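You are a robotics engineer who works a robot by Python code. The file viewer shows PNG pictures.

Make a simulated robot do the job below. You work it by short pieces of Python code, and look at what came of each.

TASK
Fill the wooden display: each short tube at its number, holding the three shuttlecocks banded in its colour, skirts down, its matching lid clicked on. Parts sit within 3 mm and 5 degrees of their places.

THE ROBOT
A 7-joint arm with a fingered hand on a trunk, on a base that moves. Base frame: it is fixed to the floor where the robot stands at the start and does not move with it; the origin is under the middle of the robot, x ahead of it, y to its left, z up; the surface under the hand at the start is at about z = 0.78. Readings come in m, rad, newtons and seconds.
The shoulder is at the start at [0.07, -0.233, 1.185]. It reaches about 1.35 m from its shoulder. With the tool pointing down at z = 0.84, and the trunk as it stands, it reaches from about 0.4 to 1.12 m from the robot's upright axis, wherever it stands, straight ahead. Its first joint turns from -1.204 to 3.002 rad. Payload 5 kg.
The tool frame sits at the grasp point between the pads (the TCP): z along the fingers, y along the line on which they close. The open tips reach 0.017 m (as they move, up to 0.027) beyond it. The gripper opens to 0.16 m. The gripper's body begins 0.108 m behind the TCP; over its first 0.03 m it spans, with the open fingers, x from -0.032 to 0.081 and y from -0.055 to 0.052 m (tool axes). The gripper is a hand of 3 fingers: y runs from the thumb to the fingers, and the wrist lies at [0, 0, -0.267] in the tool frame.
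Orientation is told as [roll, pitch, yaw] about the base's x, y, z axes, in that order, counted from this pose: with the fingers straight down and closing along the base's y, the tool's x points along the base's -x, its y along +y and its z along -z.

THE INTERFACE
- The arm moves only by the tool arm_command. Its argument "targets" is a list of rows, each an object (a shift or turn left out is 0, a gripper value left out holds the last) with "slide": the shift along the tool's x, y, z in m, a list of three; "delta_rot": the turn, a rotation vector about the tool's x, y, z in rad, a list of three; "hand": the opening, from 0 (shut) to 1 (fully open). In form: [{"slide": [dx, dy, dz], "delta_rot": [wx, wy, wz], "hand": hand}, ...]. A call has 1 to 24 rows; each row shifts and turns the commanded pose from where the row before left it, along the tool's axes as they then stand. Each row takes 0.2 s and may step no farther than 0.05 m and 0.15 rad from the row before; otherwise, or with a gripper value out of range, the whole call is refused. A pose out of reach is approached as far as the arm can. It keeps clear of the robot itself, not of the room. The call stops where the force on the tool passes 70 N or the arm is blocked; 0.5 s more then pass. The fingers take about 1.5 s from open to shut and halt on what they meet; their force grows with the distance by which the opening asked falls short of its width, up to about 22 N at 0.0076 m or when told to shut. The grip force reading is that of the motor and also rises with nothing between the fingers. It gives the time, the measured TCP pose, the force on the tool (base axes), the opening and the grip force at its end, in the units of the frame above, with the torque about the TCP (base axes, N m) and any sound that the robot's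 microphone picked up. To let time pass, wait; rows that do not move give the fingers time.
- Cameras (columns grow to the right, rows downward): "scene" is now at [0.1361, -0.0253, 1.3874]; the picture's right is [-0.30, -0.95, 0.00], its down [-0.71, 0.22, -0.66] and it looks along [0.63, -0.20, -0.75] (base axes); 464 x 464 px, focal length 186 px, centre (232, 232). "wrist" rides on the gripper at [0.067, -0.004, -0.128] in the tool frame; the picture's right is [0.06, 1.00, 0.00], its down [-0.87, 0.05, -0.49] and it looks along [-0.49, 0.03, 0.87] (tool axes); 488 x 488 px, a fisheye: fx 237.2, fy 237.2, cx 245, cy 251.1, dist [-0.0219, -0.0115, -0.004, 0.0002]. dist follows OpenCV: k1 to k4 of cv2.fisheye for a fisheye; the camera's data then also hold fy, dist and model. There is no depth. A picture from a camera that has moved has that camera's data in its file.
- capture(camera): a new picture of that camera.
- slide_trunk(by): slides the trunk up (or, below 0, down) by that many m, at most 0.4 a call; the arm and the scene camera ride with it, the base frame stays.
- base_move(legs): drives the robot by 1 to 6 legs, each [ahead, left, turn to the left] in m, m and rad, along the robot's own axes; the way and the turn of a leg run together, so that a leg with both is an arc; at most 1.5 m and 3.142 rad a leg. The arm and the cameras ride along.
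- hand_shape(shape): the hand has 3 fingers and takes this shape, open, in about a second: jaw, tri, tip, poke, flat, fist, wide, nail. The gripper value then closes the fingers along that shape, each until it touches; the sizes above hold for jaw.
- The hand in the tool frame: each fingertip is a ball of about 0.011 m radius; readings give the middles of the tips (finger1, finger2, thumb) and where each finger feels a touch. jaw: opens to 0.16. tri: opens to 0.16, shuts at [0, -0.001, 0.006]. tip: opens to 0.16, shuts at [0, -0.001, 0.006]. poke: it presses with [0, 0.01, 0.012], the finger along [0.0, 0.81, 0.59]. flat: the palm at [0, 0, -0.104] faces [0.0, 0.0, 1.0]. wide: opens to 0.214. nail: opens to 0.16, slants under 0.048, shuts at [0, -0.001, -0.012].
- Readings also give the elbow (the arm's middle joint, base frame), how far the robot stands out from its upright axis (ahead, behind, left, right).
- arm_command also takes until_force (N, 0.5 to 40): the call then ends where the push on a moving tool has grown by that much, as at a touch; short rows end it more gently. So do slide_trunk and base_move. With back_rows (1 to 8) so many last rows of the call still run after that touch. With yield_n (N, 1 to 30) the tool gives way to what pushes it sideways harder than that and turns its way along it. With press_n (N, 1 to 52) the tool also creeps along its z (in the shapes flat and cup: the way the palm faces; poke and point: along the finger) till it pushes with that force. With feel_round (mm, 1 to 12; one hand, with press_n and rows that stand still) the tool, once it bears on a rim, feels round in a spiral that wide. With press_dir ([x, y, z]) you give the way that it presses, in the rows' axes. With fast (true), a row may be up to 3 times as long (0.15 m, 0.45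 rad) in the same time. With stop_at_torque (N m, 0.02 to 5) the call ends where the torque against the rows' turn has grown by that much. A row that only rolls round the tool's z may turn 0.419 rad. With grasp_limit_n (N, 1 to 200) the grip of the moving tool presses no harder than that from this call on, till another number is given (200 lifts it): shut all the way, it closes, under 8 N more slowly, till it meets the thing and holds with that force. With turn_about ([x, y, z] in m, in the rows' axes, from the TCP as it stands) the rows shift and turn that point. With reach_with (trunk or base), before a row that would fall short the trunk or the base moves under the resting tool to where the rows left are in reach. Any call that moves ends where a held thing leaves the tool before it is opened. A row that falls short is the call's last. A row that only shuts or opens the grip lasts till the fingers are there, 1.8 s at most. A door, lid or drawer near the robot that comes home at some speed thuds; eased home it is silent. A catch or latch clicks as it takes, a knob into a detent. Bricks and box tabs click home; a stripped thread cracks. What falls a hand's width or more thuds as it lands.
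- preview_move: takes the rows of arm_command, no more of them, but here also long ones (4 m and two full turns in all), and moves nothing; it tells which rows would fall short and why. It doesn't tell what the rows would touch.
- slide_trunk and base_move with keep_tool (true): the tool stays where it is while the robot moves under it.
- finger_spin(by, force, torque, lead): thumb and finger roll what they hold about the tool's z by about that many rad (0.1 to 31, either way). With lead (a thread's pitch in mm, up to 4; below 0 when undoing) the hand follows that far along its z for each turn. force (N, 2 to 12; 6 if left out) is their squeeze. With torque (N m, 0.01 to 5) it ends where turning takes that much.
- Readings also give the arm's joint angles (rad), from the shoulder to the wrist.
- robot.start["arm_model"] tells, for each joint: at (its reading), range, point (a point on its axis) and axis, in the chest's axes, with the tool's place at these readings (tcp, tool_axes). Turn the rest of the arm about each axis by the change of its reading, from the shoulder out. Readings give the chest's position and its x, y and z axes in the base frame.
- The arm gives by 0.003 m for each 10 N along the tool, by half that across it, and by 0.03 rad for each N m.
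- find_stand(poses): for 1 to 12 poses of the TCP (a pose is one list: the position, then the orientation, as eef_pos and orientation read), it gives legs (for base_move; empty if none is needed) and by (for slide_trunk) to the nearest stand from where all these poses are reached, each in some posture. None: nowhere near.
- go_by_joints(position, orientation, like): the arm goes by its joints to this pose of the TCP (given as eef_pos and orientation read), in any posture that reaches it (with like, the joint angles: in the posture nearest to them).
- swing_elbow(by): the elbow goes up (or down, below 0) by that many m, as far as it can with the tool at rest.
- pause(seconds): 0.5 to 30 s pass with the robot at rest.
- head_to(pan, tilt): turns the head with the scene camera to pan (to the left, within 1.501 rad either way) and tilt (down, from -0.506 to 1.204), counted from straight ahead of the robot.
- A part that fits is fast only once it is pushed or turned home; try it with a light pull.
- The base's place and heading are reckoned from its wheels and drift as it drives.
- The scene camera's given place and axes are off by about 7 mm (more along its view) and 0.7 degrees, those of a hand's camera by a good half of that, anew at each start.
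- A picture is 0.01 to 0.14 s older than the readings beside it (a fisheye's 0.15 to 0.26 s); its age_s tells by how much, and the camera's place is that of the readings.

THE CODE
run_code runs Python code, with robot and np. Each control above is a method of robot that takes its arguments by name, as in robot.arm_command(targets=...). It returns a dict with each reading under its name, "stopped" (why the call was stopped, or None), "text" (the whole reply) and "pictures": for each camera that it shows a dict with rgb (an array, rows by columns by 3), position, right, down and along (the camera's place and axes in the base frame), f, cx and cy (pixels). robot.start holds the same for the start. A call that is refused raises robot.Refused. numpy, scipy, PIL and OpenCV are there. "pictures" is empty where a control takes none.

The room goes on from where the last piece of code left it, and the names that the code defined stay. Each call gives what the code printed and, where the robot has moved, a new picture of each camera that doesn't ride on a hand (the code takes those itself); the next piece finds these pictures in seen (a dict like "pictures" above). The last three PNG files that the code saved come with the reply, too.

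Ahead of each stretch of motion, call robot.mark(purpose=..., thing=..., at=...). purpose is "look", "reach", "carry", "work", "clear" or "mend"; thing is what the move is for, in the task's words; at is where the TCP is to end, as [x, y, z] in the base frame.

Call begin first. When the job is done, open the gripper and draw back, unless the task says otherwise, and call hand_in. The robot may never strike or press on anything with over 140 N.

Request:
begin()

```text
The code runs in /workdir/runs/start0.
time: 0.0
eef_pos: [0.6045, 0.3416, 1.15]
orientation: [0.0, 0.003, 0.001]
force: [1.0, 0.4, 0.7]
ft_torque: [0.01, -0.01, -0.01]
grip_width: 0.1598
grasp_force: 0.0
shape: jaw
fingertips: [[0.0147, 0.0901, 0.0066], [-0.0153, 0.0905, 0.0071], [-0.0001, -0.0919, 0.0049]]
joint angles: [2.213, -0.199, -1.649, 1.415, -1.461, 0.651, 1.627]
elbow: [0.5051, -0.0862, 1.5071]
trunk travel left (down, up): [-0.575, 0.365]
robot x, y, heading: [-0.0009, 0.0021, 0.0]
stands out: [0.659, 0.28, 0.444, 0.315]
chest position: [0.0041, 0.0007, 1.184]
chest axes: [[1.0, 0.0, -0.0042], [0.0, 1.0, 0.0001], [0.0042, -0.0001, 1.0]]
head pan, tilt: [-0.304, 0.841]
at 0 s; pictures: scene
```

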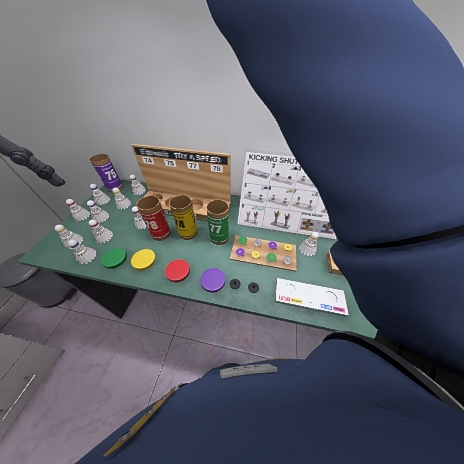

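```python
import json, numpy as np
from PIL import Image
s=robot.start
for k,v in s.items():
    if k not in('pictures',):
        print(k, ':', v)
print({k:(v if k!='rgb' else v.shape) for k,v in s['pictures']['scene'].items()})
print([m for m in dir(robot) if not m.startswith('_')])
im=Image.fromarray(s['pictures']['scene']['rgb'])
im.crop((20,120,250,320)).resize((1380,1200),Image.LANCZOS).save('a.png')
im.crop((200,120,400,340)).resize((1200,1320),Image.LANCZOS).save('b.png')
r=robot.capture(camera='wrist')
print(r.keys())
p=r['pictures']['wrist']
print({k:(v if k!='rgb' else v.shape) for k,v in p.items()})
Image.fromarray(p['rgb']).resize((1220,1220),Image.LANCZOS).save('w.png')
```

```text
stopped : None
text : time: 0.0
eef_pos: [0.6045, 0.3416, 1.15]
orientation: [0.0, 0.003, 0.001]
force: [1.0, 0.4, 0.7]
ft_torque: [0.01, -0.01, -0.01]
grip_width: 0.1598
grasp_force: 0.0
shape: jaw
fingertips: [[0.0147, 0.0901, 0.0066], [-0.0153, 0.0905, 0.0071], [-0.0001, -0.0919, 0.0049]]
joint angles: [2.213, -0.199, -1.649, 1.415, -1.461, 0.651, 1.627]
elbow: [0.5051, -0.0862, 1.5071]
trunk travel left (down, up): [-0.575, 0.365]
robot x, y, heading: [-0.0009, 0.0021, 0.0]
stands out: [0.659, 0.28, 0.444, 0.315]
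chest position: [0.0041, 0.0007, 1.184]
chest axes: [[1.0, 0.0, -0.0042], [0.0, 1.0, 0.0001], [0.0042, -0.0001, 1.0]]
head pan, tilt: [-0.304, 0.841]
time : 0.0
eef_pos : [0.6045, 0.3416, 1.15]
orientation : [0.0, 0.003, 0.001]
force : [1.0, 0.4, 0.7]
ft_torque : [0.01, -0.01, -0.01]
grip_width : 0.1598
grasp_force : 0.0
shape : jaw
fingertips : [[0.0147, 0.0901, 0.0066], [-0.0153, 0.0905, 0.0071], [-0.0001, -0.0919, 0.0049]]
joint angles : [2.213, -0.199, -1.649, 1.415, -1.461, 0.651, 1.627]
elbow : [0.5051, -0.0862, 1.5071]
trunk travel left (down, up) : [-0.575, 0.365]
robot x, y, heading : [-0.0009, 0.0021, 0.0]
stands out : [0.659, 0.28, 0.444, 0.315]
chest position : [0.0041, 0.0007, 1.184]
chest axes : [[1.0, 0.0, -0.0042], [0.0, 1.0, 0.0001], [0.0042, -0.0001, 1.0]]
head pan, tilt : [-0.304, 0.841]
arm_model : {'at': [2.2136, -0.19879, -1.64881, 1.41581, -1.46049, 0.65083, 1.6263], 'range': [[-1.15192, 2.96706], [-0.40143, 2.56563], [-2.56563, 2.56563], [0.03491, 2.51327], [-1.46608, 1.46608], [-2.00713, 2.00713], [-3.00197, 3.00197]], 'point': [[0.0651, -0.1452, 0.0008], [0.0651, -0.2331, 0.0008], [0.1968, -0.1998, 0.1004], [0.5002, -0.0853, 0.3259], [0.535, 0.3389, 0.3118], [0.5925, 0.342, 0.2372], [0.5929, 0.342, 0.1822]], 'axis': [[0.0, -1.0, 0.0001], [0.6028, -0.0001, -0.7979], [0.7822, 0.1976, 0.5909], [-0.6133, 0.0765, 0.7862], [0.7898, 0.0443, 0.6118], [-0.0556, 0.9985, -0.0006], [0.0074, -0.0001, -1.0]], 'slides': [False, False, False, False, False, False, False], 'tcp': [0.5945, 0.342, -0.0295], 'tool_axes': [[-1.0, -0.0001, -0.0074], [-0.0001, 1.0, -0.0001], [0.0074, -0.0001, -1.0]]}
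{'position': array([ 0.1361, -0.0253,  1.3874]), 'right': array([-0.299 , -0.9543,  0.0012]), 'down': array([-0.714 ,  0.2229, -0.6637]), 'along': array([ 0.6331, -0.1993, -0.748 ]), 'f': 185.6, 'cx': 232.0, 'cy': 232.0, 'age_s': 0.044, 'rgb': (464, 464, 3)}
['Refused', 'start']
dict_keys(['stopped', 'text', 'taken', 'pictures'])
{'position': array([0.5359, 0.3382, 1.277 ]), 'right': array([-6.19e-02,  9.98e-01,  3.00e-04]), 'down': array([0.8698, 0.0539, 0.4906]), 'along': array([ 0.4896,  0.0306, -0.8714]), 'f': 237.2, 'cx': 245.0, 'cy': 251.1, 'fy': 237.2, 'dist': array([-0.0219, -0.0115, -0.004 ,  0.0002]), 'model': 'fisheye', 'age_s': 0.174, 'rgb': (488, 488, 3)}
at 0 s; pictures: a.png, b.png, w.png
```

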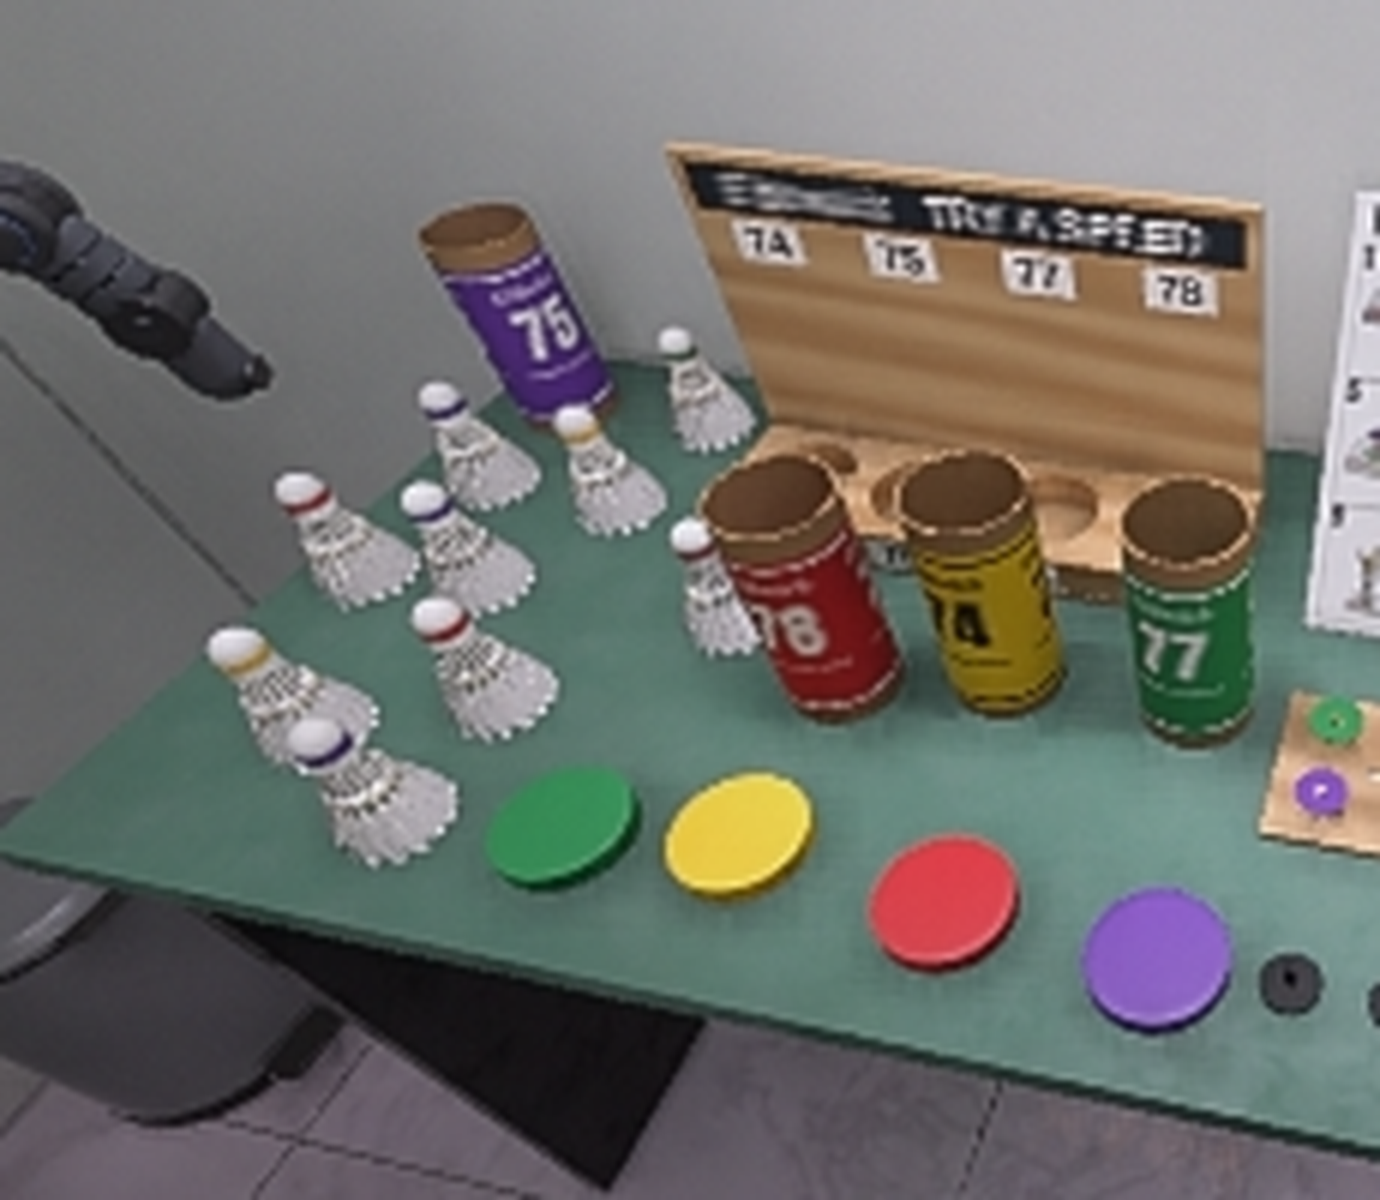

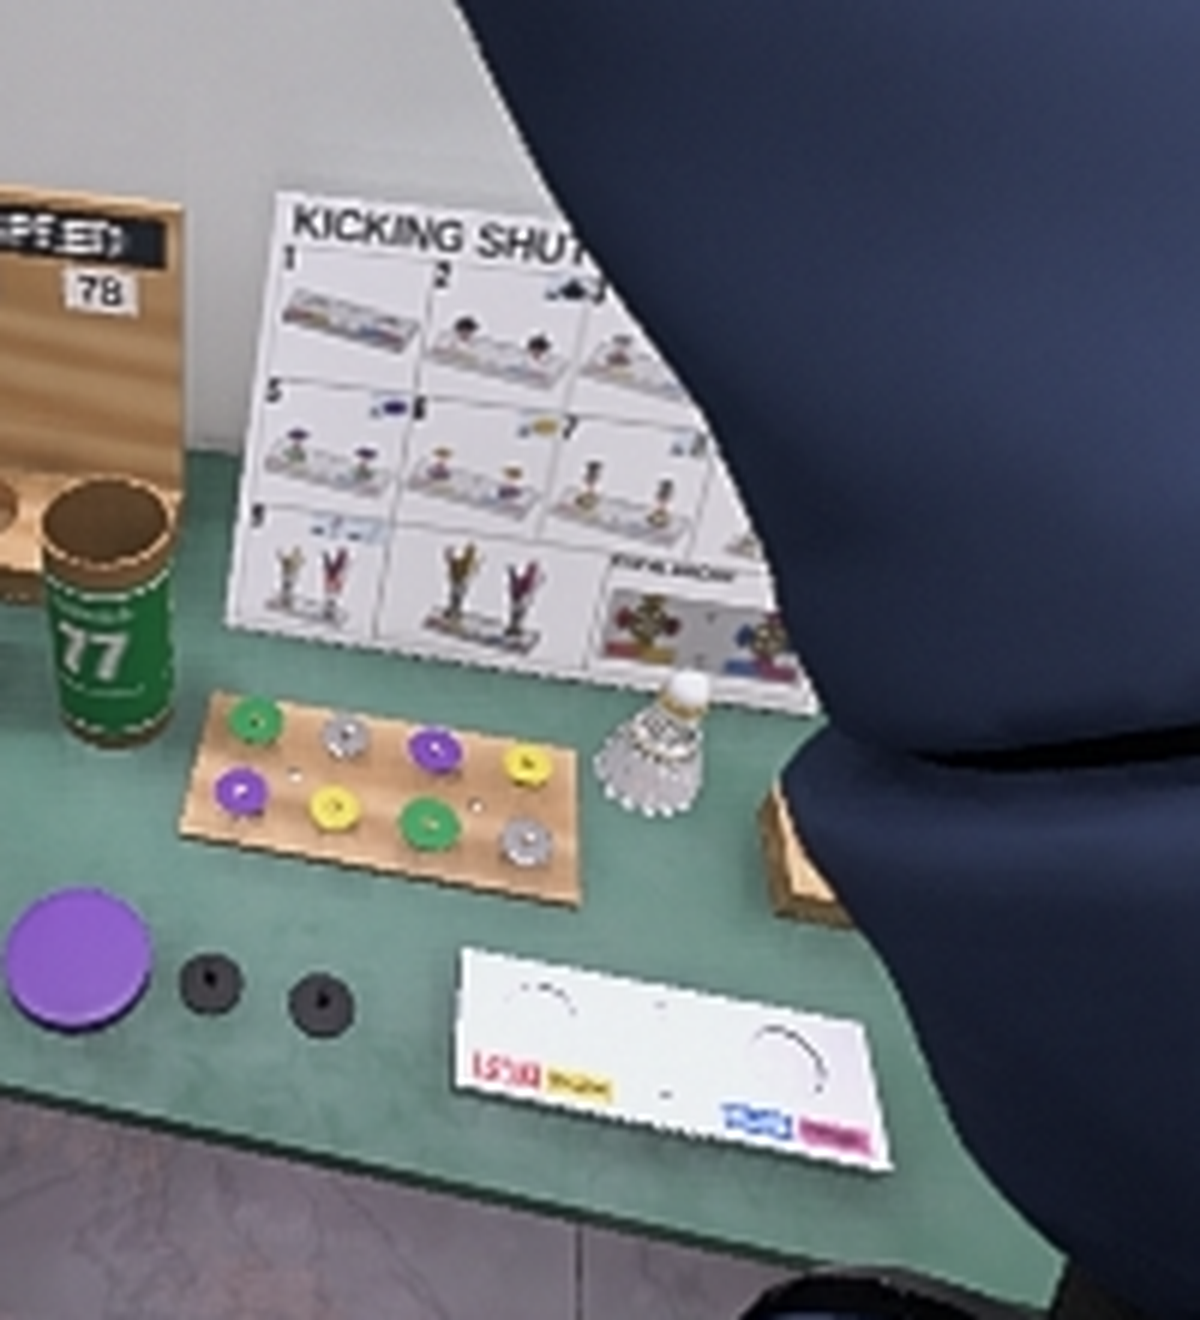

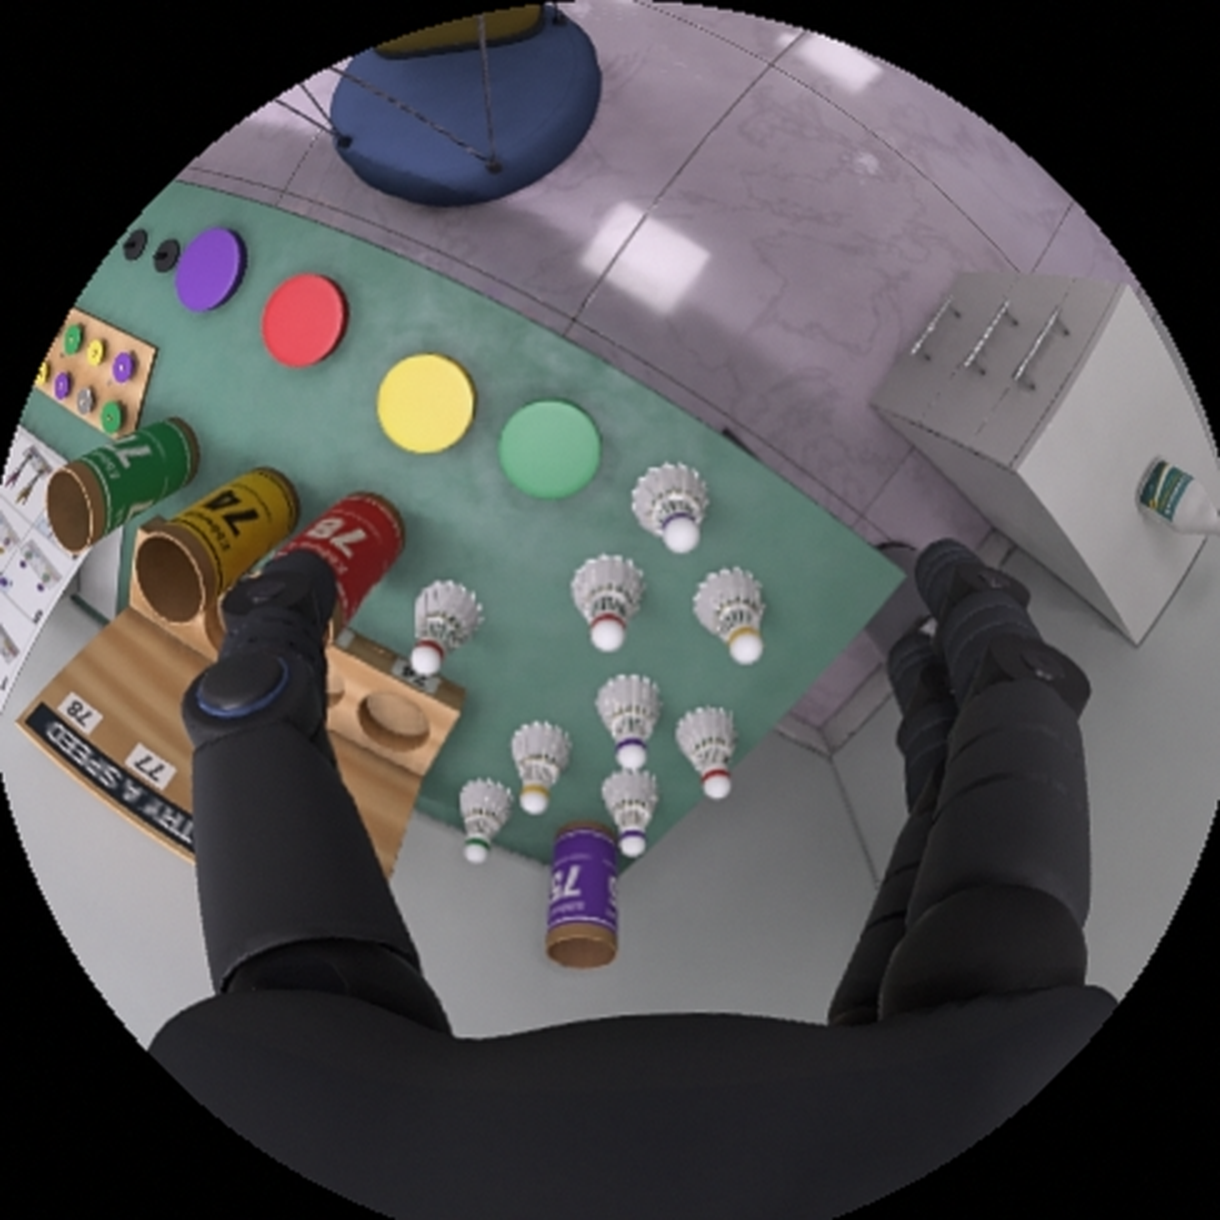

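```python
import cv2, pickle, time
from scipy.spatial.transform import Rotation as Rot
from scipy.optimize import least_squares
from PIL import ImageDraw
np.set_printoptions(precision=4,suppress=True,linewidth=160)
R0=np.diag([-1.,1.,-1.])
def o2R(o): return Rot.from_euler('xyz',o).as_matrix()@R0
def R2o(R): return Rot.from_matrix(R@R0.T).as_euler('xyz')
def camR(p):
    M=np.array([p['right'],p['down'],p['along']],float).T
    U,_,Vt=np.linalg.svd(M); return U@Vt
def proj(p,P):
    P=np.asarray(P,float); Q=(P-p['position'])@camR(p)
    if p.get('model')=='fisheye':
        r=np.hypot(Q[...,0],Q[...,1]); th=np.arctan2(r,Q[...,2]); k=p['dist']
        td=th*(1+k[0]*th**2+k[1]*th**4+k[2]*th**6+k[3]*th**8)
        s=td/np.maximum(r,1e-12)
        return np.stack([p['f']*s*Q[...,0]+p['cx'],p['fy']*s*Q[...,1]+p['cy']],-1)
    return np.stack([p['f']*Q[...,0]/Q[...,2]+p['cx'],p['f']*Q[...,1]/Q[...,2]+p['cy']],-1)
def ray(p,uv):
    uv=np.asarray(uv,float); x=(uv[...,0]-p['cx'])/p['f']; y=(uv[...,1]-p['cy'])/p.get('fy',p['f'])
    if p.get('model')=='fisheye':
        td=np.hypot(x,y); th=td.copy(); k=p['dist']
        for _ in range(20):
            th=td/(1+k[0]*th**2+k[1]*th**4+k[2]*th**6+k[3]*th**8)
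        s=np.sin(th)/np.maximum(td,1e-12); d=np.stack([x*s,y*s,np.cos(th)],-1)
    else:
        d=np.stack([x,y,np.ones_like(x)],-1); d/=np.linalg.norm(d,axis=-1,keepdims=True)
    return d@camR(p).T
def onz(p,uv,z):
    d=ray(p,uv); t=(z-p['position'][2])/d[...,2]; return p['position']+d*np.asarray(t)[...,None]
def tri(obs):
    A=np.zeros((3,3)); b=np.zeros(3)
    for p,uv in obs:
        d=ray(p,uv); M=np.eye(3)-np.outer(d,d); A+=M; b+=M@p['position']
    X=np.linalg.solve(A,b)
    return X,[float(np.linalg.norm(proj(p,X)-uv)) for p,uv in obs]
def ortho(p,z,x0,x1,y0,y1,res=0.001):
    # up = +x, left = +y
    xs=np.arange(x1,x0,-res); ys=np.arange(y1,y0,-res)
    X,Y=np.meshgrid(xs,ys,indexing='ij'); P=np.stack([X,Y,np.full_like(X,z)],-1)
    uv=proj(p,P).astype(np.float32)
    return cv2.remap(p['rgb'],uv[...,0],uv[...,1],cv2.INTER_CUBIC)
def grid(img,x0,x1,y0,y1,res,step=0.1):
    im=Image.fromarray(img); d=ImageDraw.Draw(im)
    for x in np.arange(np.ceil(x0/step)*step,x1,step):
        r=(x1-x)/res; d.line([(0,r),(im.width,r)],fill=(255,255,0),width=1); d.text((2,r+1),'x%.2f'%x,fill=(255,255,0))
    for y in np.arange(np.ceil(y0/step)*step,y1,step):
        c=(y1-y)/res; d.line([(c,0),(c,im.height)],fill=(255,255,0),width=1); d.text((c+2,2),'y%.2f'%y,fill=(255,255,0))
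    return im
S0=robot.start['pictures']['scene']; W0=p
box=(0.3,1.1,-0.7,0.7)
grid(ortho(S0,0.78,*box),*box,0.001).save('a.png')
grid(ortho(W0,0.78,*box),*box,0.001).save('b.png')
def sc(x,y): return np.array([20+(x+.5)/6-.5,120+(y+.5)/6-.5])
def wc(x,y): return np.array([(x+.5)/2.5-.5,(y+.5)/2.5-.5])
pairs={'lidG':((562,822),(550,449)),'lidY':((738,832),(426,403)),'lidR':((943,900),(303,321)),'lidP':((1157,957),(208,269)),
'P1':((315,738),(681,534)),'Y1':((233,648),(745,646)),'R1':((436,615),(607,634)),'R2':((299,490),(717,785)),'P2':((424,498),(631,755)),'P3':((439,397),(632,843)),'Y2':((574,420),(534,800)),'G1':((675,341),(476,852)),'R3':((690,535),(426,659)),
'tubeP':((476,226),(581,950)),'tubeY':((963,492),(169,578)),'tubeG':((1186,520),(72,510)),'corner':((0,853),(906,574)),'boardTR':((1264,205),(15,722))}
for k,(a,b) in pairs.items():
    print(k,*tri([(S0,sc(*a)),(W0,wc(*b))]))
```

```text
lidG [0.6444 0.2885 0.7987] [1.8174800351880798, 2.9988347697495534]
lidY [0.6059 0.1829 0.7958] [1.5547561322263534, 2.6393705695035505]
lidR [0.5226 0.0647 0.7914] [1.1006700794437496, 1.749258872983056]
lidP [ 0.4485 -0.0508  0.7903] [0.8838047901817968, 1.2690143162943208]
P1 [0.6847 0.3922 0.8751] [1.984652627609679, 3.2262442102922093]
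Y1 [0.7728 0.4534 0.8808] [1.9672993858904346, 3.1219137661851875]
R1 [0.7742 0.3432 0.8732] [1.9531268346704727, 3.59698072986471]
R2 [0.936  0.4572 0.8753] [2.189278718396077, 3.738285223811518]
P2 [0.9031 0.3718 0.8726] [2.132177138656498, 3.886441107765758]
P3 [1.036  0.3837 0.87  ] [2.2523980267460244, 3.9005703008095685]
Y2 [0.9782 0.2808 0.8668] [2.088913565726328, 3.764423618931248]
G1 [1.079  0.2114 0.8628] [1.9596876044861988, 3.2767662771885173]
R3 [0.8126 0.1905 0.8677] [1.7758934880129524, 3.4107494800102405]
tubeP [1.1568 0.3358 0.9422] [2.56328081005874, 3.9078366531831947]
tubeY [ 0.7034 -0.0017  0.946 ] [1.4972218679850307, 2.71680308250614]
tubeG [ 0.6407 -0.1267  0.9427] [1.571514581042591, 2.4963722279228437]
corner [0.7345 0.6315 0.7897] [3.143674067933466, 3.093474661781856]
boardTR [ 0.8113 -0.2298  1.0446] [1.3672394393502167, 1.7606233336256125]
at 0 s; pictures: a.png, b.png
```

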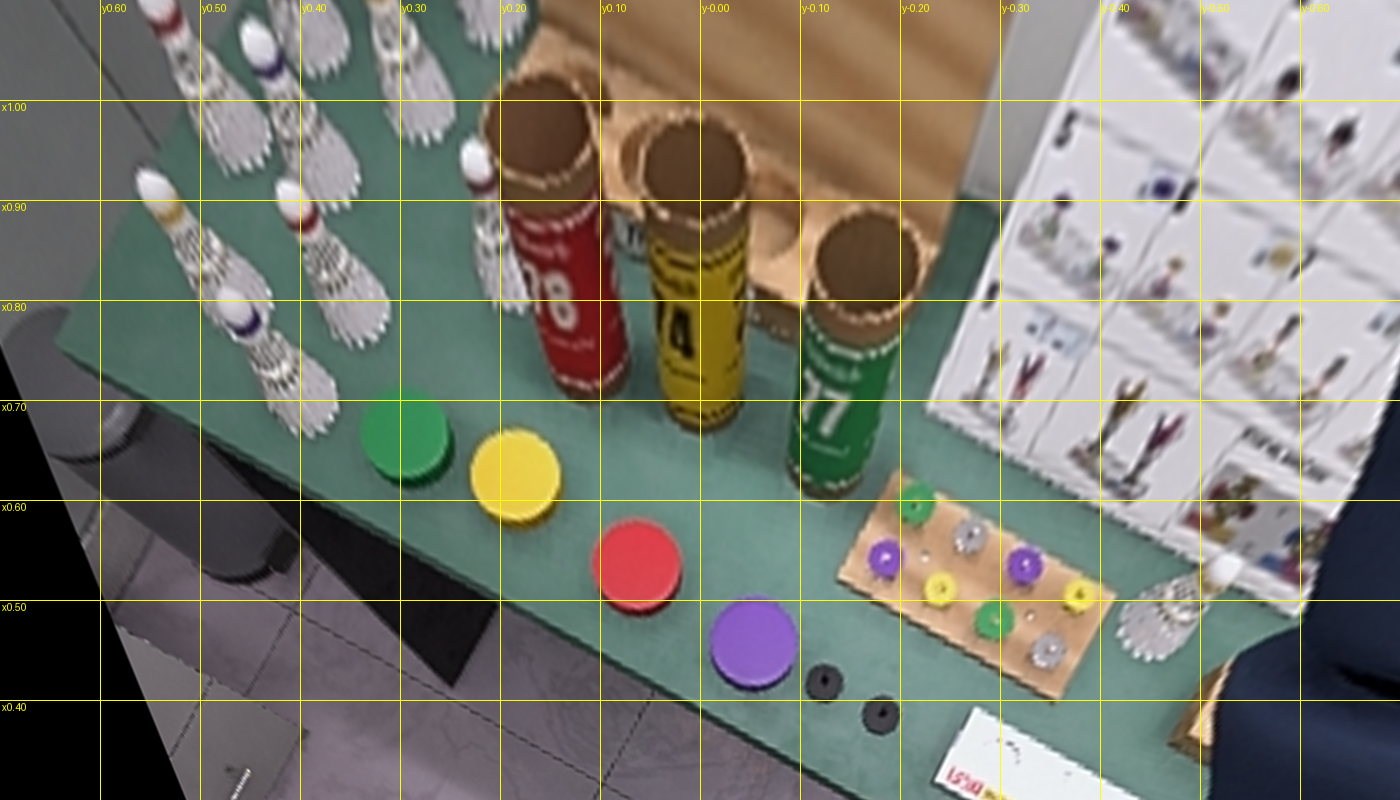

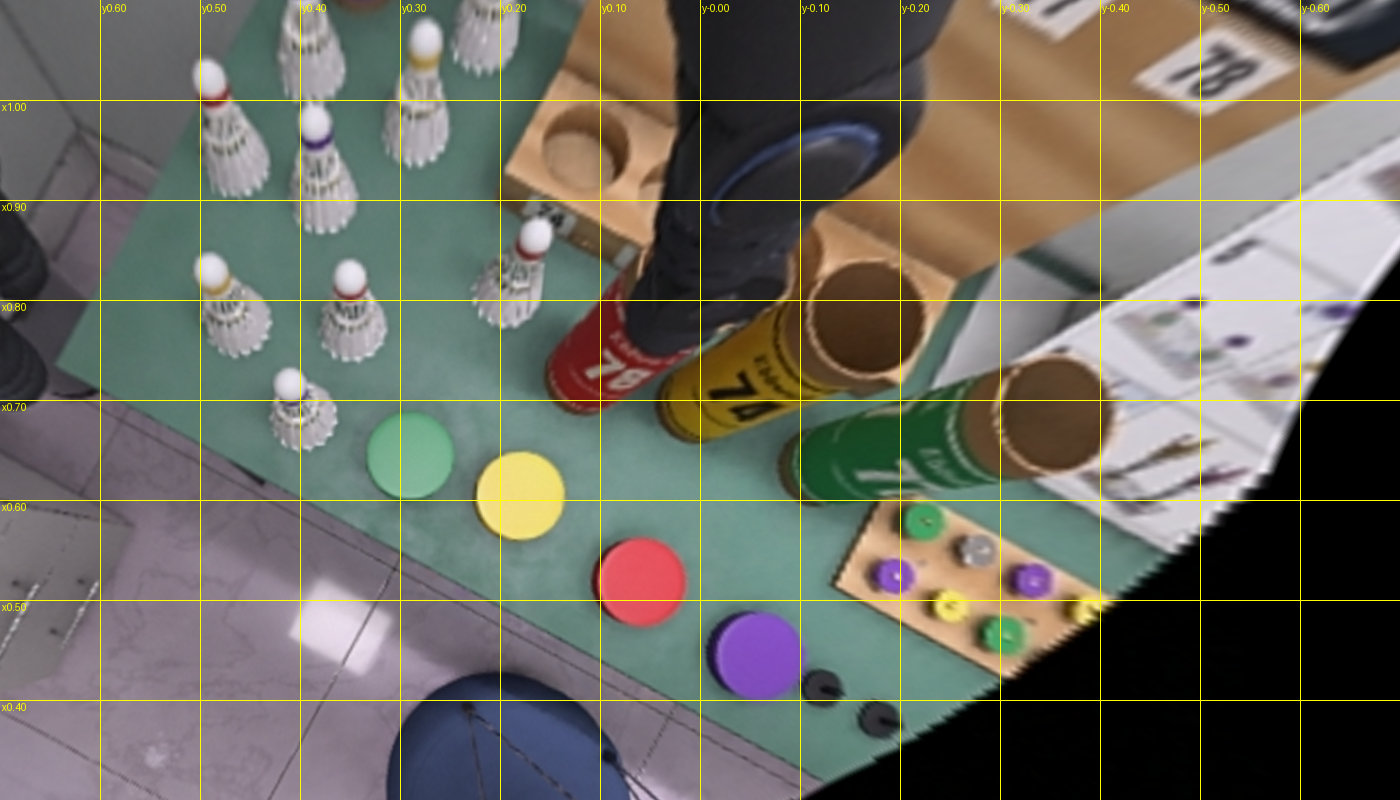

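```python
TY=np.radians(-28.5)
def uv2b(u,v,z=None):
    c,s=np.cos(TY),np.sin(TY); r=[u*c-v*s,u*s+v*c]
    return np.array(r+([z] if z is not None else []))
def b2uv(P):
    P=np.asarray(P,float); c,s=np.cos(TY),np.sin(TY); Q=P.copy()
    Q[...,0]=P[...,0]*c+P[...,1]*s; Q[...,1]=-P[...,0]*s+P[...,1]*c; return Q
def orthoT(p,z,u0,u1,v0,v1,res=0.001):
    us=np.arange(u1,u0,-res); vs=np.arange(v1,v0,-res)
    U,V=np.meshgrid(us,vs,indexing='ij'); c,s=np.cos(TY),np.sin(TY)
    P=np.stack([U*c-V*s,U*s+V*c,np.full_like(U,z)],-1)
    uv=proj(p,P).astype(np.float32)
    return cv2.remap(p['rgb'],uv[...,0],uv[...,1],cv2.INTER_CUBIC)
box=(0.25,1.0,-0.6,1.0)
grid(orthoT(S0,0.78,*box),*box,0.001).save('a.png')
box2=(-0.9,1.0,-0.6,2.0)
grid(orthoT(W0,0.0,*box2,0.002),*box2,0.002,0.2).save('b.png')
L0={k:tri([(S0,sc(*a)),(W0,wc(*b))])[0] for k,(a,b) in pairs.items()}
for k in L0: print(k,b2uv(L0[k]))
AM=robot.start['arm_model']
def FK(q):
    T=np.eye(4); pts=[]
    for i in range(7):
        a=np.array(AM['axis'][i]);a=a/np.linalg.norm(a); p0=np.array(AM['point'][i])
        pts.append(T[:3,:3]@p0+T[:3,3])
        R=Rot.from_rotvec(a*(q[i]-AM['at'][i])).as_matrix(); Ti=np.eye(4); Ti[:3,:3]=R; Ti[:3,3]=p0-R@p0; T=T@Ti
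    return T[:3,:3]@np.array(AM['tcp'])+T[:3,3], T[:3,:3]@np.array(AM['tool_axes']).T, np.array(pts)
poses=[list(uv2b(0.852,0.852,0.93))+[0,0,TY],list(uv2b(0.745,0.558,1.15))+[0,0,TY],list(uv2b(0.745,0.244,1.15))+[0,0,TY],list(uv2b(0.418,0.17,0.80))+[0,0,TY],list(uv2b(0.63,-0.17,0.86))+[0,0,TY],list(uv2b(0.60,0.85,0.86))+[0,0,TY],list(uv2b(0.85,0.70,0.86))+[0,0,TY],list(uv2b(0.41,0.67,0.86))+[0,0,TY]]
print(robot.find_stand(poses=[[float(x) for x in p_] for p_ in poses]))
```

```text
lidG [0.4286 0.561  0.7987]
lidY [0.4452 0.4498 0.7958]
lidR [0.4284 0.3062 0.7914]
lidP [0.4184 0.1694 0.7903]
P1 [0.4146 0.6713 0.8751]
Y1 [0.4628 0.7672 0.8808]
R1 [0.5167 0.671  0.8732]
R2 [0.6044 0.8484 0.8753]
P2 [0.6163 0.7576 0.8726]
P3 [0.7274 0.8315 0.87  ]
Y2 [0.7257 0.7135 0.8668]
G1 [0.8473 0.7006 0.8628]
R3 [0.6232 0.5552 0.8677]
tubeP [0.8564 0.8471 0.9422]
tubeY [0.619  0.3342 0.946 ]
tubeG [0.6235 0.1944 0.9427]
corner [0.3442 0.9054 0.7897]
boardTR [0.8226 0.1851 1.0446]
{'stopped': None, 'text': 'legs: [[0.3, 0.3, 0.0]]\nby: 0.3', 'legs': [[0.3, 0.3, 0.0]], 'by': 0.3, 'pictures': {}}
at 0 s; pictures: scene, a.png, b.png
```

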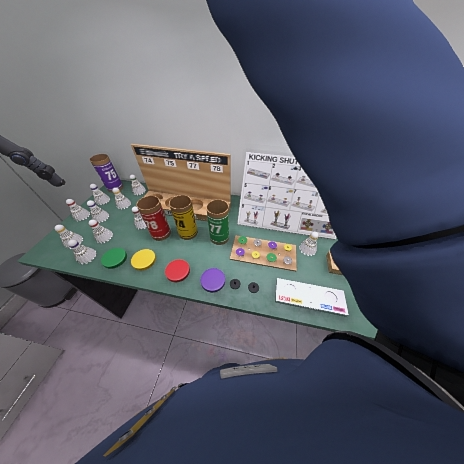

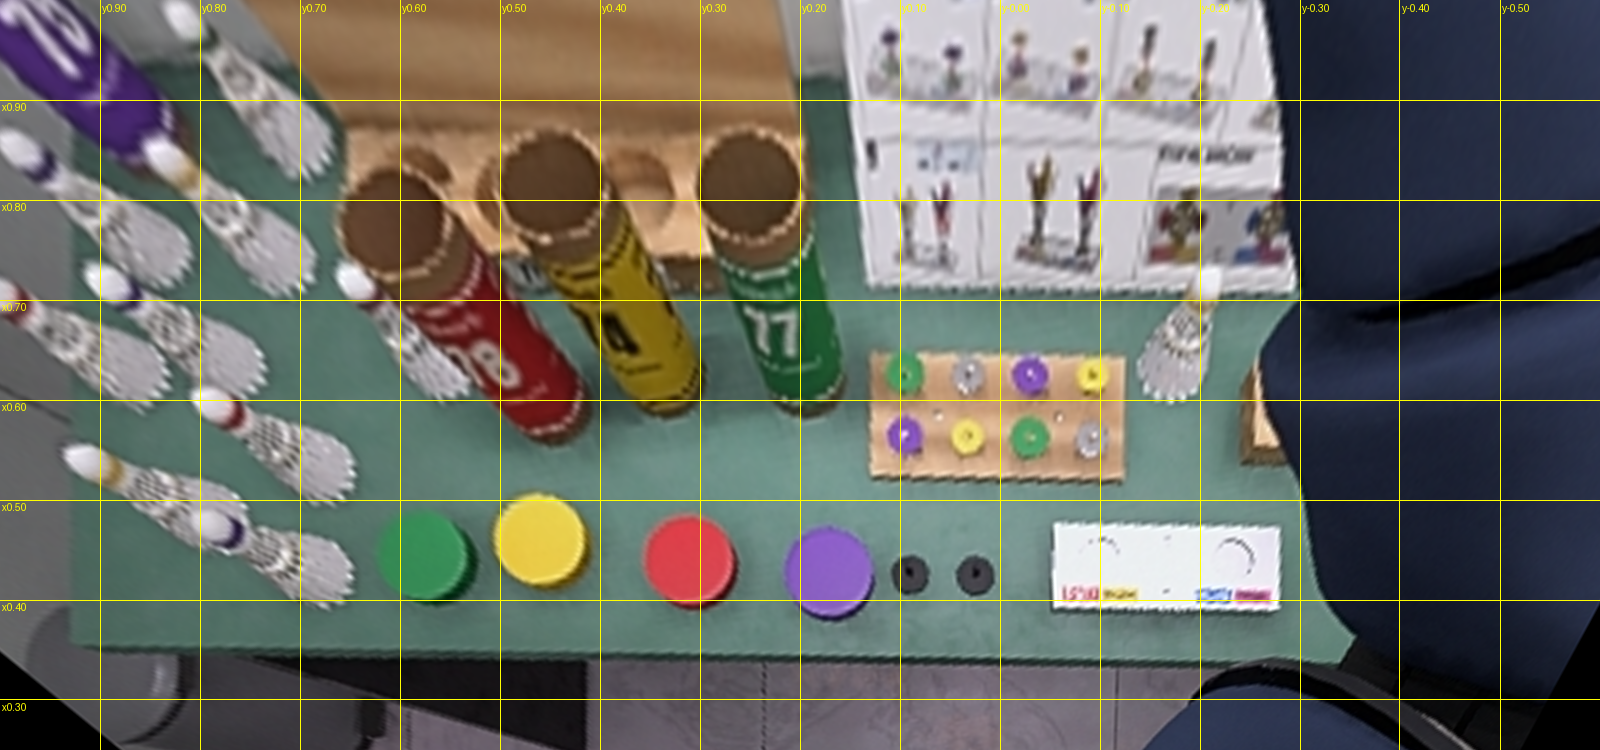

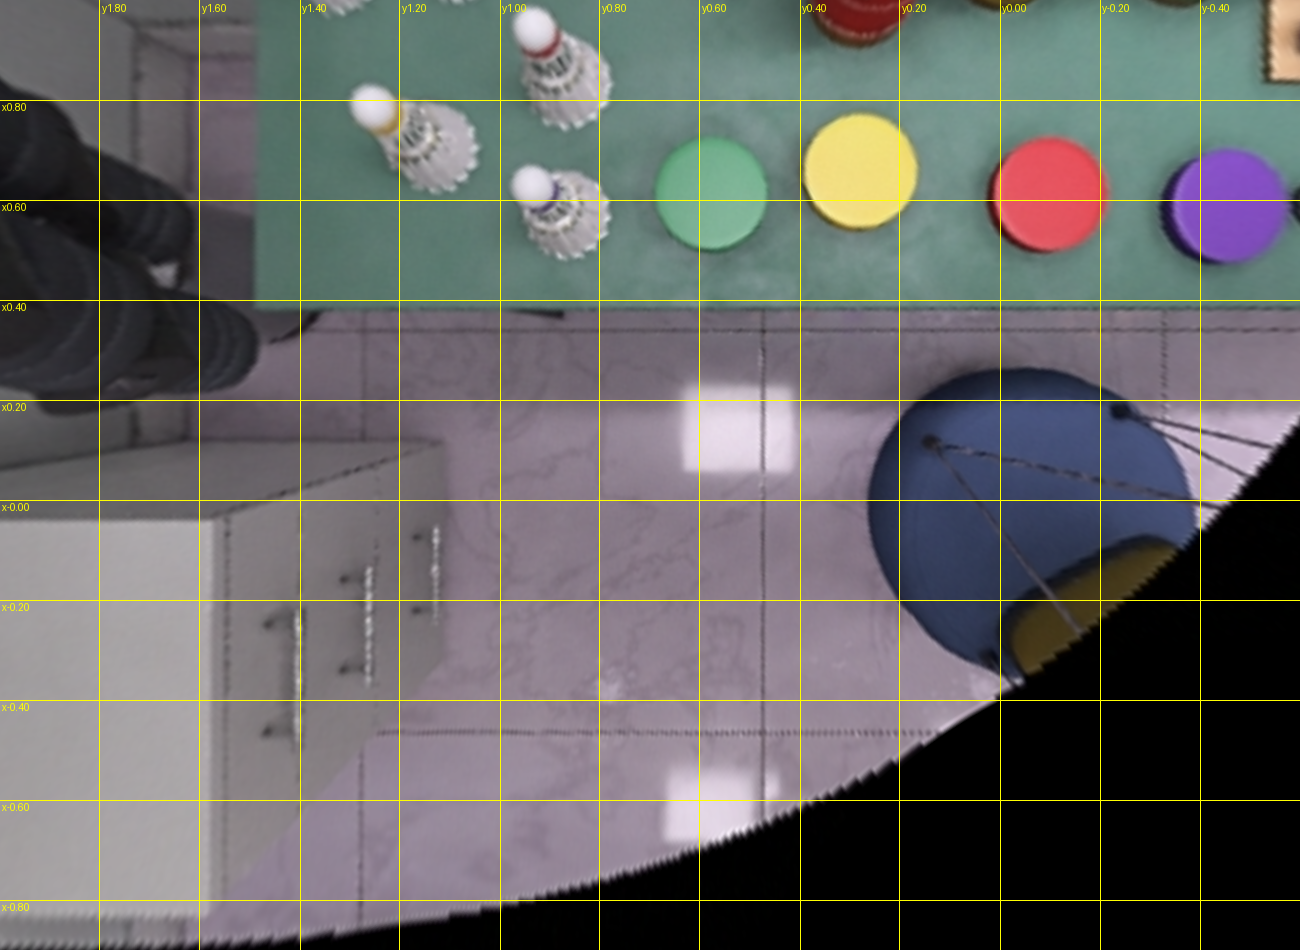

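```python
RNG=np.array(AM['range'])
def IK(P,R,q0,margin=0.03,w=0.002):
    def f(q):
        p_,R_,_=FK(q)
        return np.r_[(p_-P),0.3*Rot.from_matrix(R_@R.T).as_rotvec(),w*(q-q0)]
    lo,hi=RNG[:,0]+margin,RNG[:,1]-margin
    r_=least_squares(f,np.clip(q0,lo+1e-4,hi-1e-4),bounds=(lo,hi),max_nfev=60)
    return r_.x,np.linalg.norm(r_.fun[:6])
q0=np.array(AM['at'])
pts={'tubeP':(0.856,0.847,0.92),'tubeP_up':(0.856,0.847,1.05),'s74':(0.745,0.558,0.94),'s74up':(0.745,0.558,1.13),'s78':(0.745,0.244,0.94),'s78up':(0.745,0.244,1.13),'lidP':(0.418,0.17,0.8),'lidR':(0.428,0.306,0.8),'lidY':(0.445,0.45,0.8),'lidG':(0.428,0.56,0.8),'Y3':(0.63,-0.17,0.86),'Y3up':(0.63,-0.17,1.06),'R2':(0.6,0.85,0.86),'G1':(0.85,0.70,0.86),'P1':(0.41,0.67,0.86)}
t0=time.time()
for (ub,vb,hd,dz) in [(0.0,0.5,0,0.0),(0.0,0.5,0,0.2),(0.0,0.6,0,0.2)]:
    print('stand',ub,vb,hd,dz)
    for k,(u,v,z) in pts.items():
        c,s_=np.cos(hd),np.sin(hd)
        P=np.array([(u-ub)*c+(v-vb)*s_,-(u-ub)*s_+(v-vb)*c,z-1.184-dz])
        q,e=IK(P,o2R([0,0,-hd]),q0)
        print('  %-9s err %.4f'%(k,e),np.round(q,2),'elbow',np.round(FK(q)[2][3]+[0,0,1.184+dz],2))
print(time.time()-t0)
```

```text
stand 0.0 0.5 0 0.0
  tubeP     err 0.0115 [ 1.8  -0.37 -1.89  0.72 -1.44  0.45  1.09] elbow [0.56 0.   1.29]
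  tubeP_up  err 0.0212 [ 2.   -0.37 -1.97  0.75 -1.44  0.67  1.1 ] elbow [0.54 0.   1.38]
  s74       err 0.0000 [ 1.97  0.24 -1.91  1.69 -1.29  0.36  1.43] elbow [ 0.58 -0.33  1.39]
  s74up     err 0.0000 [ 2.19  0.22 -1.86  1.57 -1.44  0.6   1.31] elbow [ 0.52 -0.32  1.5 ]
  s78       err 0.0000 [ 2.05  0.71 -2.04  1.85 -1.34  0.31  1.08] elbow [ 0.47 -0.58  1.38]
  s78up     err 0.0000 [ 2.34  0.63 -2.12  1.74 -1.44  0.59  0.98] elbow [ 0.41 -0.54  1.5 ]
  lidP      err 0.0283 [ 1.72  1.17 -1.86  2.48 -1.44 -0.01  1.3 ] elbow [ 0.31 -0.74  1.21]
  lidR      err 0.0290 [ 1.65  0.8  -1.78  2.48 -1.44 -0.01  1.67] elbow [ 0.48 -0.61  1.21]
  lidY      err 0.0000 [ 1.82  0.41 -1.93  2.45 -1.23 -0.04  1.98] elbow [ 0.58 -0.43  1.31]
  lidG      err 0.0000 [ 1.81  0.17 -1.88  2.35 -1.22 -0.01  2.13] elbow [ 0.61 -0.3   1.31]
  Y3        err 0.0000 [ 2.23  1.31 -2.33  1.73 -1.44  0.14  0.37] elbow [ 0.22 -0.77  1.27]
  Y3up      err 0.0686 [ 2.61  1.17 -2.54  1.7  -1.44  0.34  0.38] elbow [ 0.21 -0.74  1.37]
  R2        err 0.0000 [ 1.87 -0.24 -1.84  1.53 -1.24  0.31  1.78] elbow [ 0.58 -0.06  1.34]
  G1        err 0.0000 [ 1.85 -0.1  -2.04  1.16 -1.22  0.46  1.28] elbow [ 0.6  -0.14  1.33]
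  P1        err 0.0000 [ 1.88 -0.01 -1.74  2.22 -1.24  0.14  2.23] elbow [ 0.6  -0.19  1.35]
stand 0.0 0.5 0 0.2
  tubeP     err 0.0134 [ 1.48 -0.37 -1.73  0.61 -1.4   0.06  0.99] elbow [0.57 0.01 1.34]
  tubeP_up  err 0.0099 [ 1.69 -0.37 -1.83  0.69 -1.44  0.31  1.07] elbow [0.57 0.   1.44]
  s74       err 0.0000 [ 1.76  0.2  -2.04  1.65 -1.13  0.16  1.44] elbow [ 0.62 -0.31  1.47]
  s74up     err 0.0000 [ 1.96  0.24 -1.91  1.69 -1.28  0.35  1.44] elbow [ 0.58 -0.33  1.59]
  s78       err 0.0000 [ 1.83  0.68 -2.17  1.81 -1.11  0.1   1.09] elbow [ 0.51 -0.56  1.48]
  s78up     err 0.0000 [ 2.04  0.71 -2.05  1.85 -1.33  0.3   1.08] elbow [ 0.47 -0.58  1.57]
  lidP      err 0.0000 [ 1.6   1.04 -2.31  2.34 -1.01 -0.46  1.17] elbow [ 0.38 -0.7   1.37]
  lidR      err 0.0000 [ 1.56  0.68 -2.25  2.34 -1.05 -0.46  1.54] elbow [ 0.52 -0.57  1.36]
  lidY      err 0.0000 [ 1.55  0.35 -2.17  2.24 -1.08 -0.38  1.8 ] elbow [ 0.6  -0.4   1.35]
  lidG      err 0.0000 [ 1.54  0.12 -2.13  2.16 -1.1  -0.32  1.97] elbow [ 0.63 -0.27  1.35]
  Y3        err 0.0000 [ 1.87  1.26 -2.34  1.66 -1.08  0.05  0.38] elbow [ 0.26 -0.76  1.42]
  Y3up      err 0.0000 [ 2.23  1.31 -2.33  1.73 -1.44  0.14  0.37] elbow [ 0.22 -0.77  1.47]
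  R2        err 0.0000 [ 1.63 -0.3  -2.02  1.43 -1.11  0.13  1.74] elbow [ 0.59 -0.04  1.4 ]
  G1        err 0.0000 [ 1.63 -0.15 -2.15  1.06 -1.07  0.33  1.28] elbow [ 0.62 -0.12  1.4 ]
  P1        err 0.0000 [ 1.62 -0.08 -2.02  2.09 -1.14 -0.17  2.13] elbow [ 0.62 -0.15  1.4 ]
stand 0.0 0.6 0 0.2
  tubeP     err 0.0000 [ 1.68 -0.23 -2.14  0.98 -1.12  0.42  1.27] elbow [ 0.6  -0.07  1.43]
  tubeP_up  err 0.0000 [ 1.84 -0.2  -2.07  1.04 -1.21  0.5   1.27] elbow [ 0.59 -0.09  1.51]
  s74       err 0.0000 [ 1.78  0.36 -2.07  1.74 -1.12  0.12  1.36] elbow [ 0.59 -0.4   1.48]
  s74up     err 0.0000 [ 1.98  0.4  -1.95  1.78 -1.29  0.33  1.36] elbow [ 0.56 -0.42  1.59]
  s78       err 0.0000 [ 1.87  0.81 -2.22  1.78 -1.11  0.11  0.93] elbow [ 0.46 -0.62  1.48]
  s78up     err 0.0000 [ 2.08  0.84 -2.1   1.81 -1.36  0.29  0.91] elbow [ 0.42 -0.63  1.56]
  lidP      err 0.0001 [ 1.65  1.28 -2.33  2.28 -1.01 -0.39  0.88] elbow [ 0.26 -0.76  1.38]
  lidR      err 0.0000 [ 1.59  0.94 -2.29  2.34 -1.01 -0.45  1.27] elbow [ 0.42 -0.67  1.37]
  lidY      err 0.0000 [ 1.56  0.58 -2.22  2.3  -1.06 -0.43  1.61] elbow [ 0.55 -0.52  1.36]
  lidG      err 0.0000 [ 1.54  0.32 -2.17  2.26 -1.09 -0.4   1.85] elbow [ 0.61 -0.38  1.35]
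  Y3        err 0.0000 [ 1.89  1.28 -2.39  1.47 -1.07  0.14  0.19] elbow [ 0.25 -0.76  1.42]
  Y3up      err 0.0000 [ 2.28  1.32 -2.41  1.53 -1.44  0.17  0.15] elbow [ 0.21 -0.77  1.47]
  R2        err 0.0000 [ 1.64 -0.12 -2.03  1.64 -1.1   0.05  1.75] elbow [ 0.62 -0.13  1.41]
  G1        err 0.0000 [ 1.65  0.02 -2.14  1.23 -1.05  0.26  1.25] elbow [ 0.63 -0.22  1.41]
  P1        err 0.0000 [ 1.62  0.09 -2.06  2.24 -1.15 -0.26  2.09] elbow [ 0.63 -0.25  1.39]
3.468827962875366
at 0 s; pictures: none, as the robot has not moved
```

```python
PICS={'S0':S0,'W0':W0}
def show(r,keys=('time','eef_pos','orientation','force','ft_torque','grip_width','grasp_force','stopped')):
    print('  '.join('%s=%s'%(k,r.get(k)) for k in keys))
def fl(x): return [float(a) for a in x]
robot.mark(purpose='reach',thing='purple tube 75',at=fl(uv2b(0.60,0.94,1.15)))
r=robot.base_move(legs=[[0.149,0.588,float(TY)]])
print(r['text'])
LAST=r
```

```text
time: 3.6
eef_pos: [0.9892, 0.5524, 1.1511]
orientation: [-0.001, 0.001, -0.501]
force: [0.2, -0.1, 0.8]
ft_torque: [0.02, -0.02, -0.02]
grip_width: 0.1598
grasp_force: 0.0
shape: jaw
fingertips: [[0.0147, 0.0901, 0.0066], [-0.0147, 0.0896, 0.0065], [-0.0001, -0.0919, 0.0049]]
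joint angles: [2.213, -0.199, -1.648, 1.415, -1.461, 0.651, 1.627]
elbow: [0.6986, 0.225, 1.5088]
trunk travel left (down, up): [-0.575, 0.365]
robot x, y, heading: [0.2972, 0.5416, -0.501]
stands out: [0.659, 0.28, 0.443, 0.315]
chest position: [0.3003, 0.5386, 1.1849]
chest axes: [[0.8775, -0.4796, -0.004], [0.4797, 0.8775, 0.0007], [0.0032, -0.0026, 1.0]]
head pan, tilt: [-0.304, 0.841]
at 4 s; pictures: scene
```

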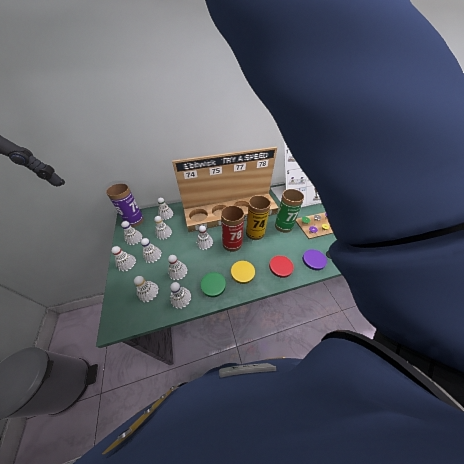

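```python
def cap(name,cam='wrist',save=None,scale=2.5):
    p=robot.capture(camera=cam)['pictures'][cam]
    p['tcp']=np.array(LAST['eef_pos']); p['ori']=np.array(LAST['orientation']); p['tips']=np.array(LAST['fingertips'])
    PICS[name]=p
    if save:
        im=Image.fromarray(p['rgb']); im.resize((int(im.width*scale),int(im.height*scale)),Image.LANCZOS).save(save)
    return p
def crop(p,x0,y0,x1,y1,k,save=None):
    im=Image.fromarray(p['rgb']).crop((x0,y0,x1,y1)).resize(((x1-x0)*k,(y1-y0)*k),Image.LANCZOS)
    if save: im.save(save)
    return im
W1=cap('W1',save='w.png'); S1=cap('S1','scene')
crop(S1,95,140,335,340,6,'a.png')
print(W1['position'],S1['position'])
```

```text
[0.9285 0.5797 1.2771] [0.4028 0.4536 1.3874]
at 4 s; pictures: w.png, a.png
```

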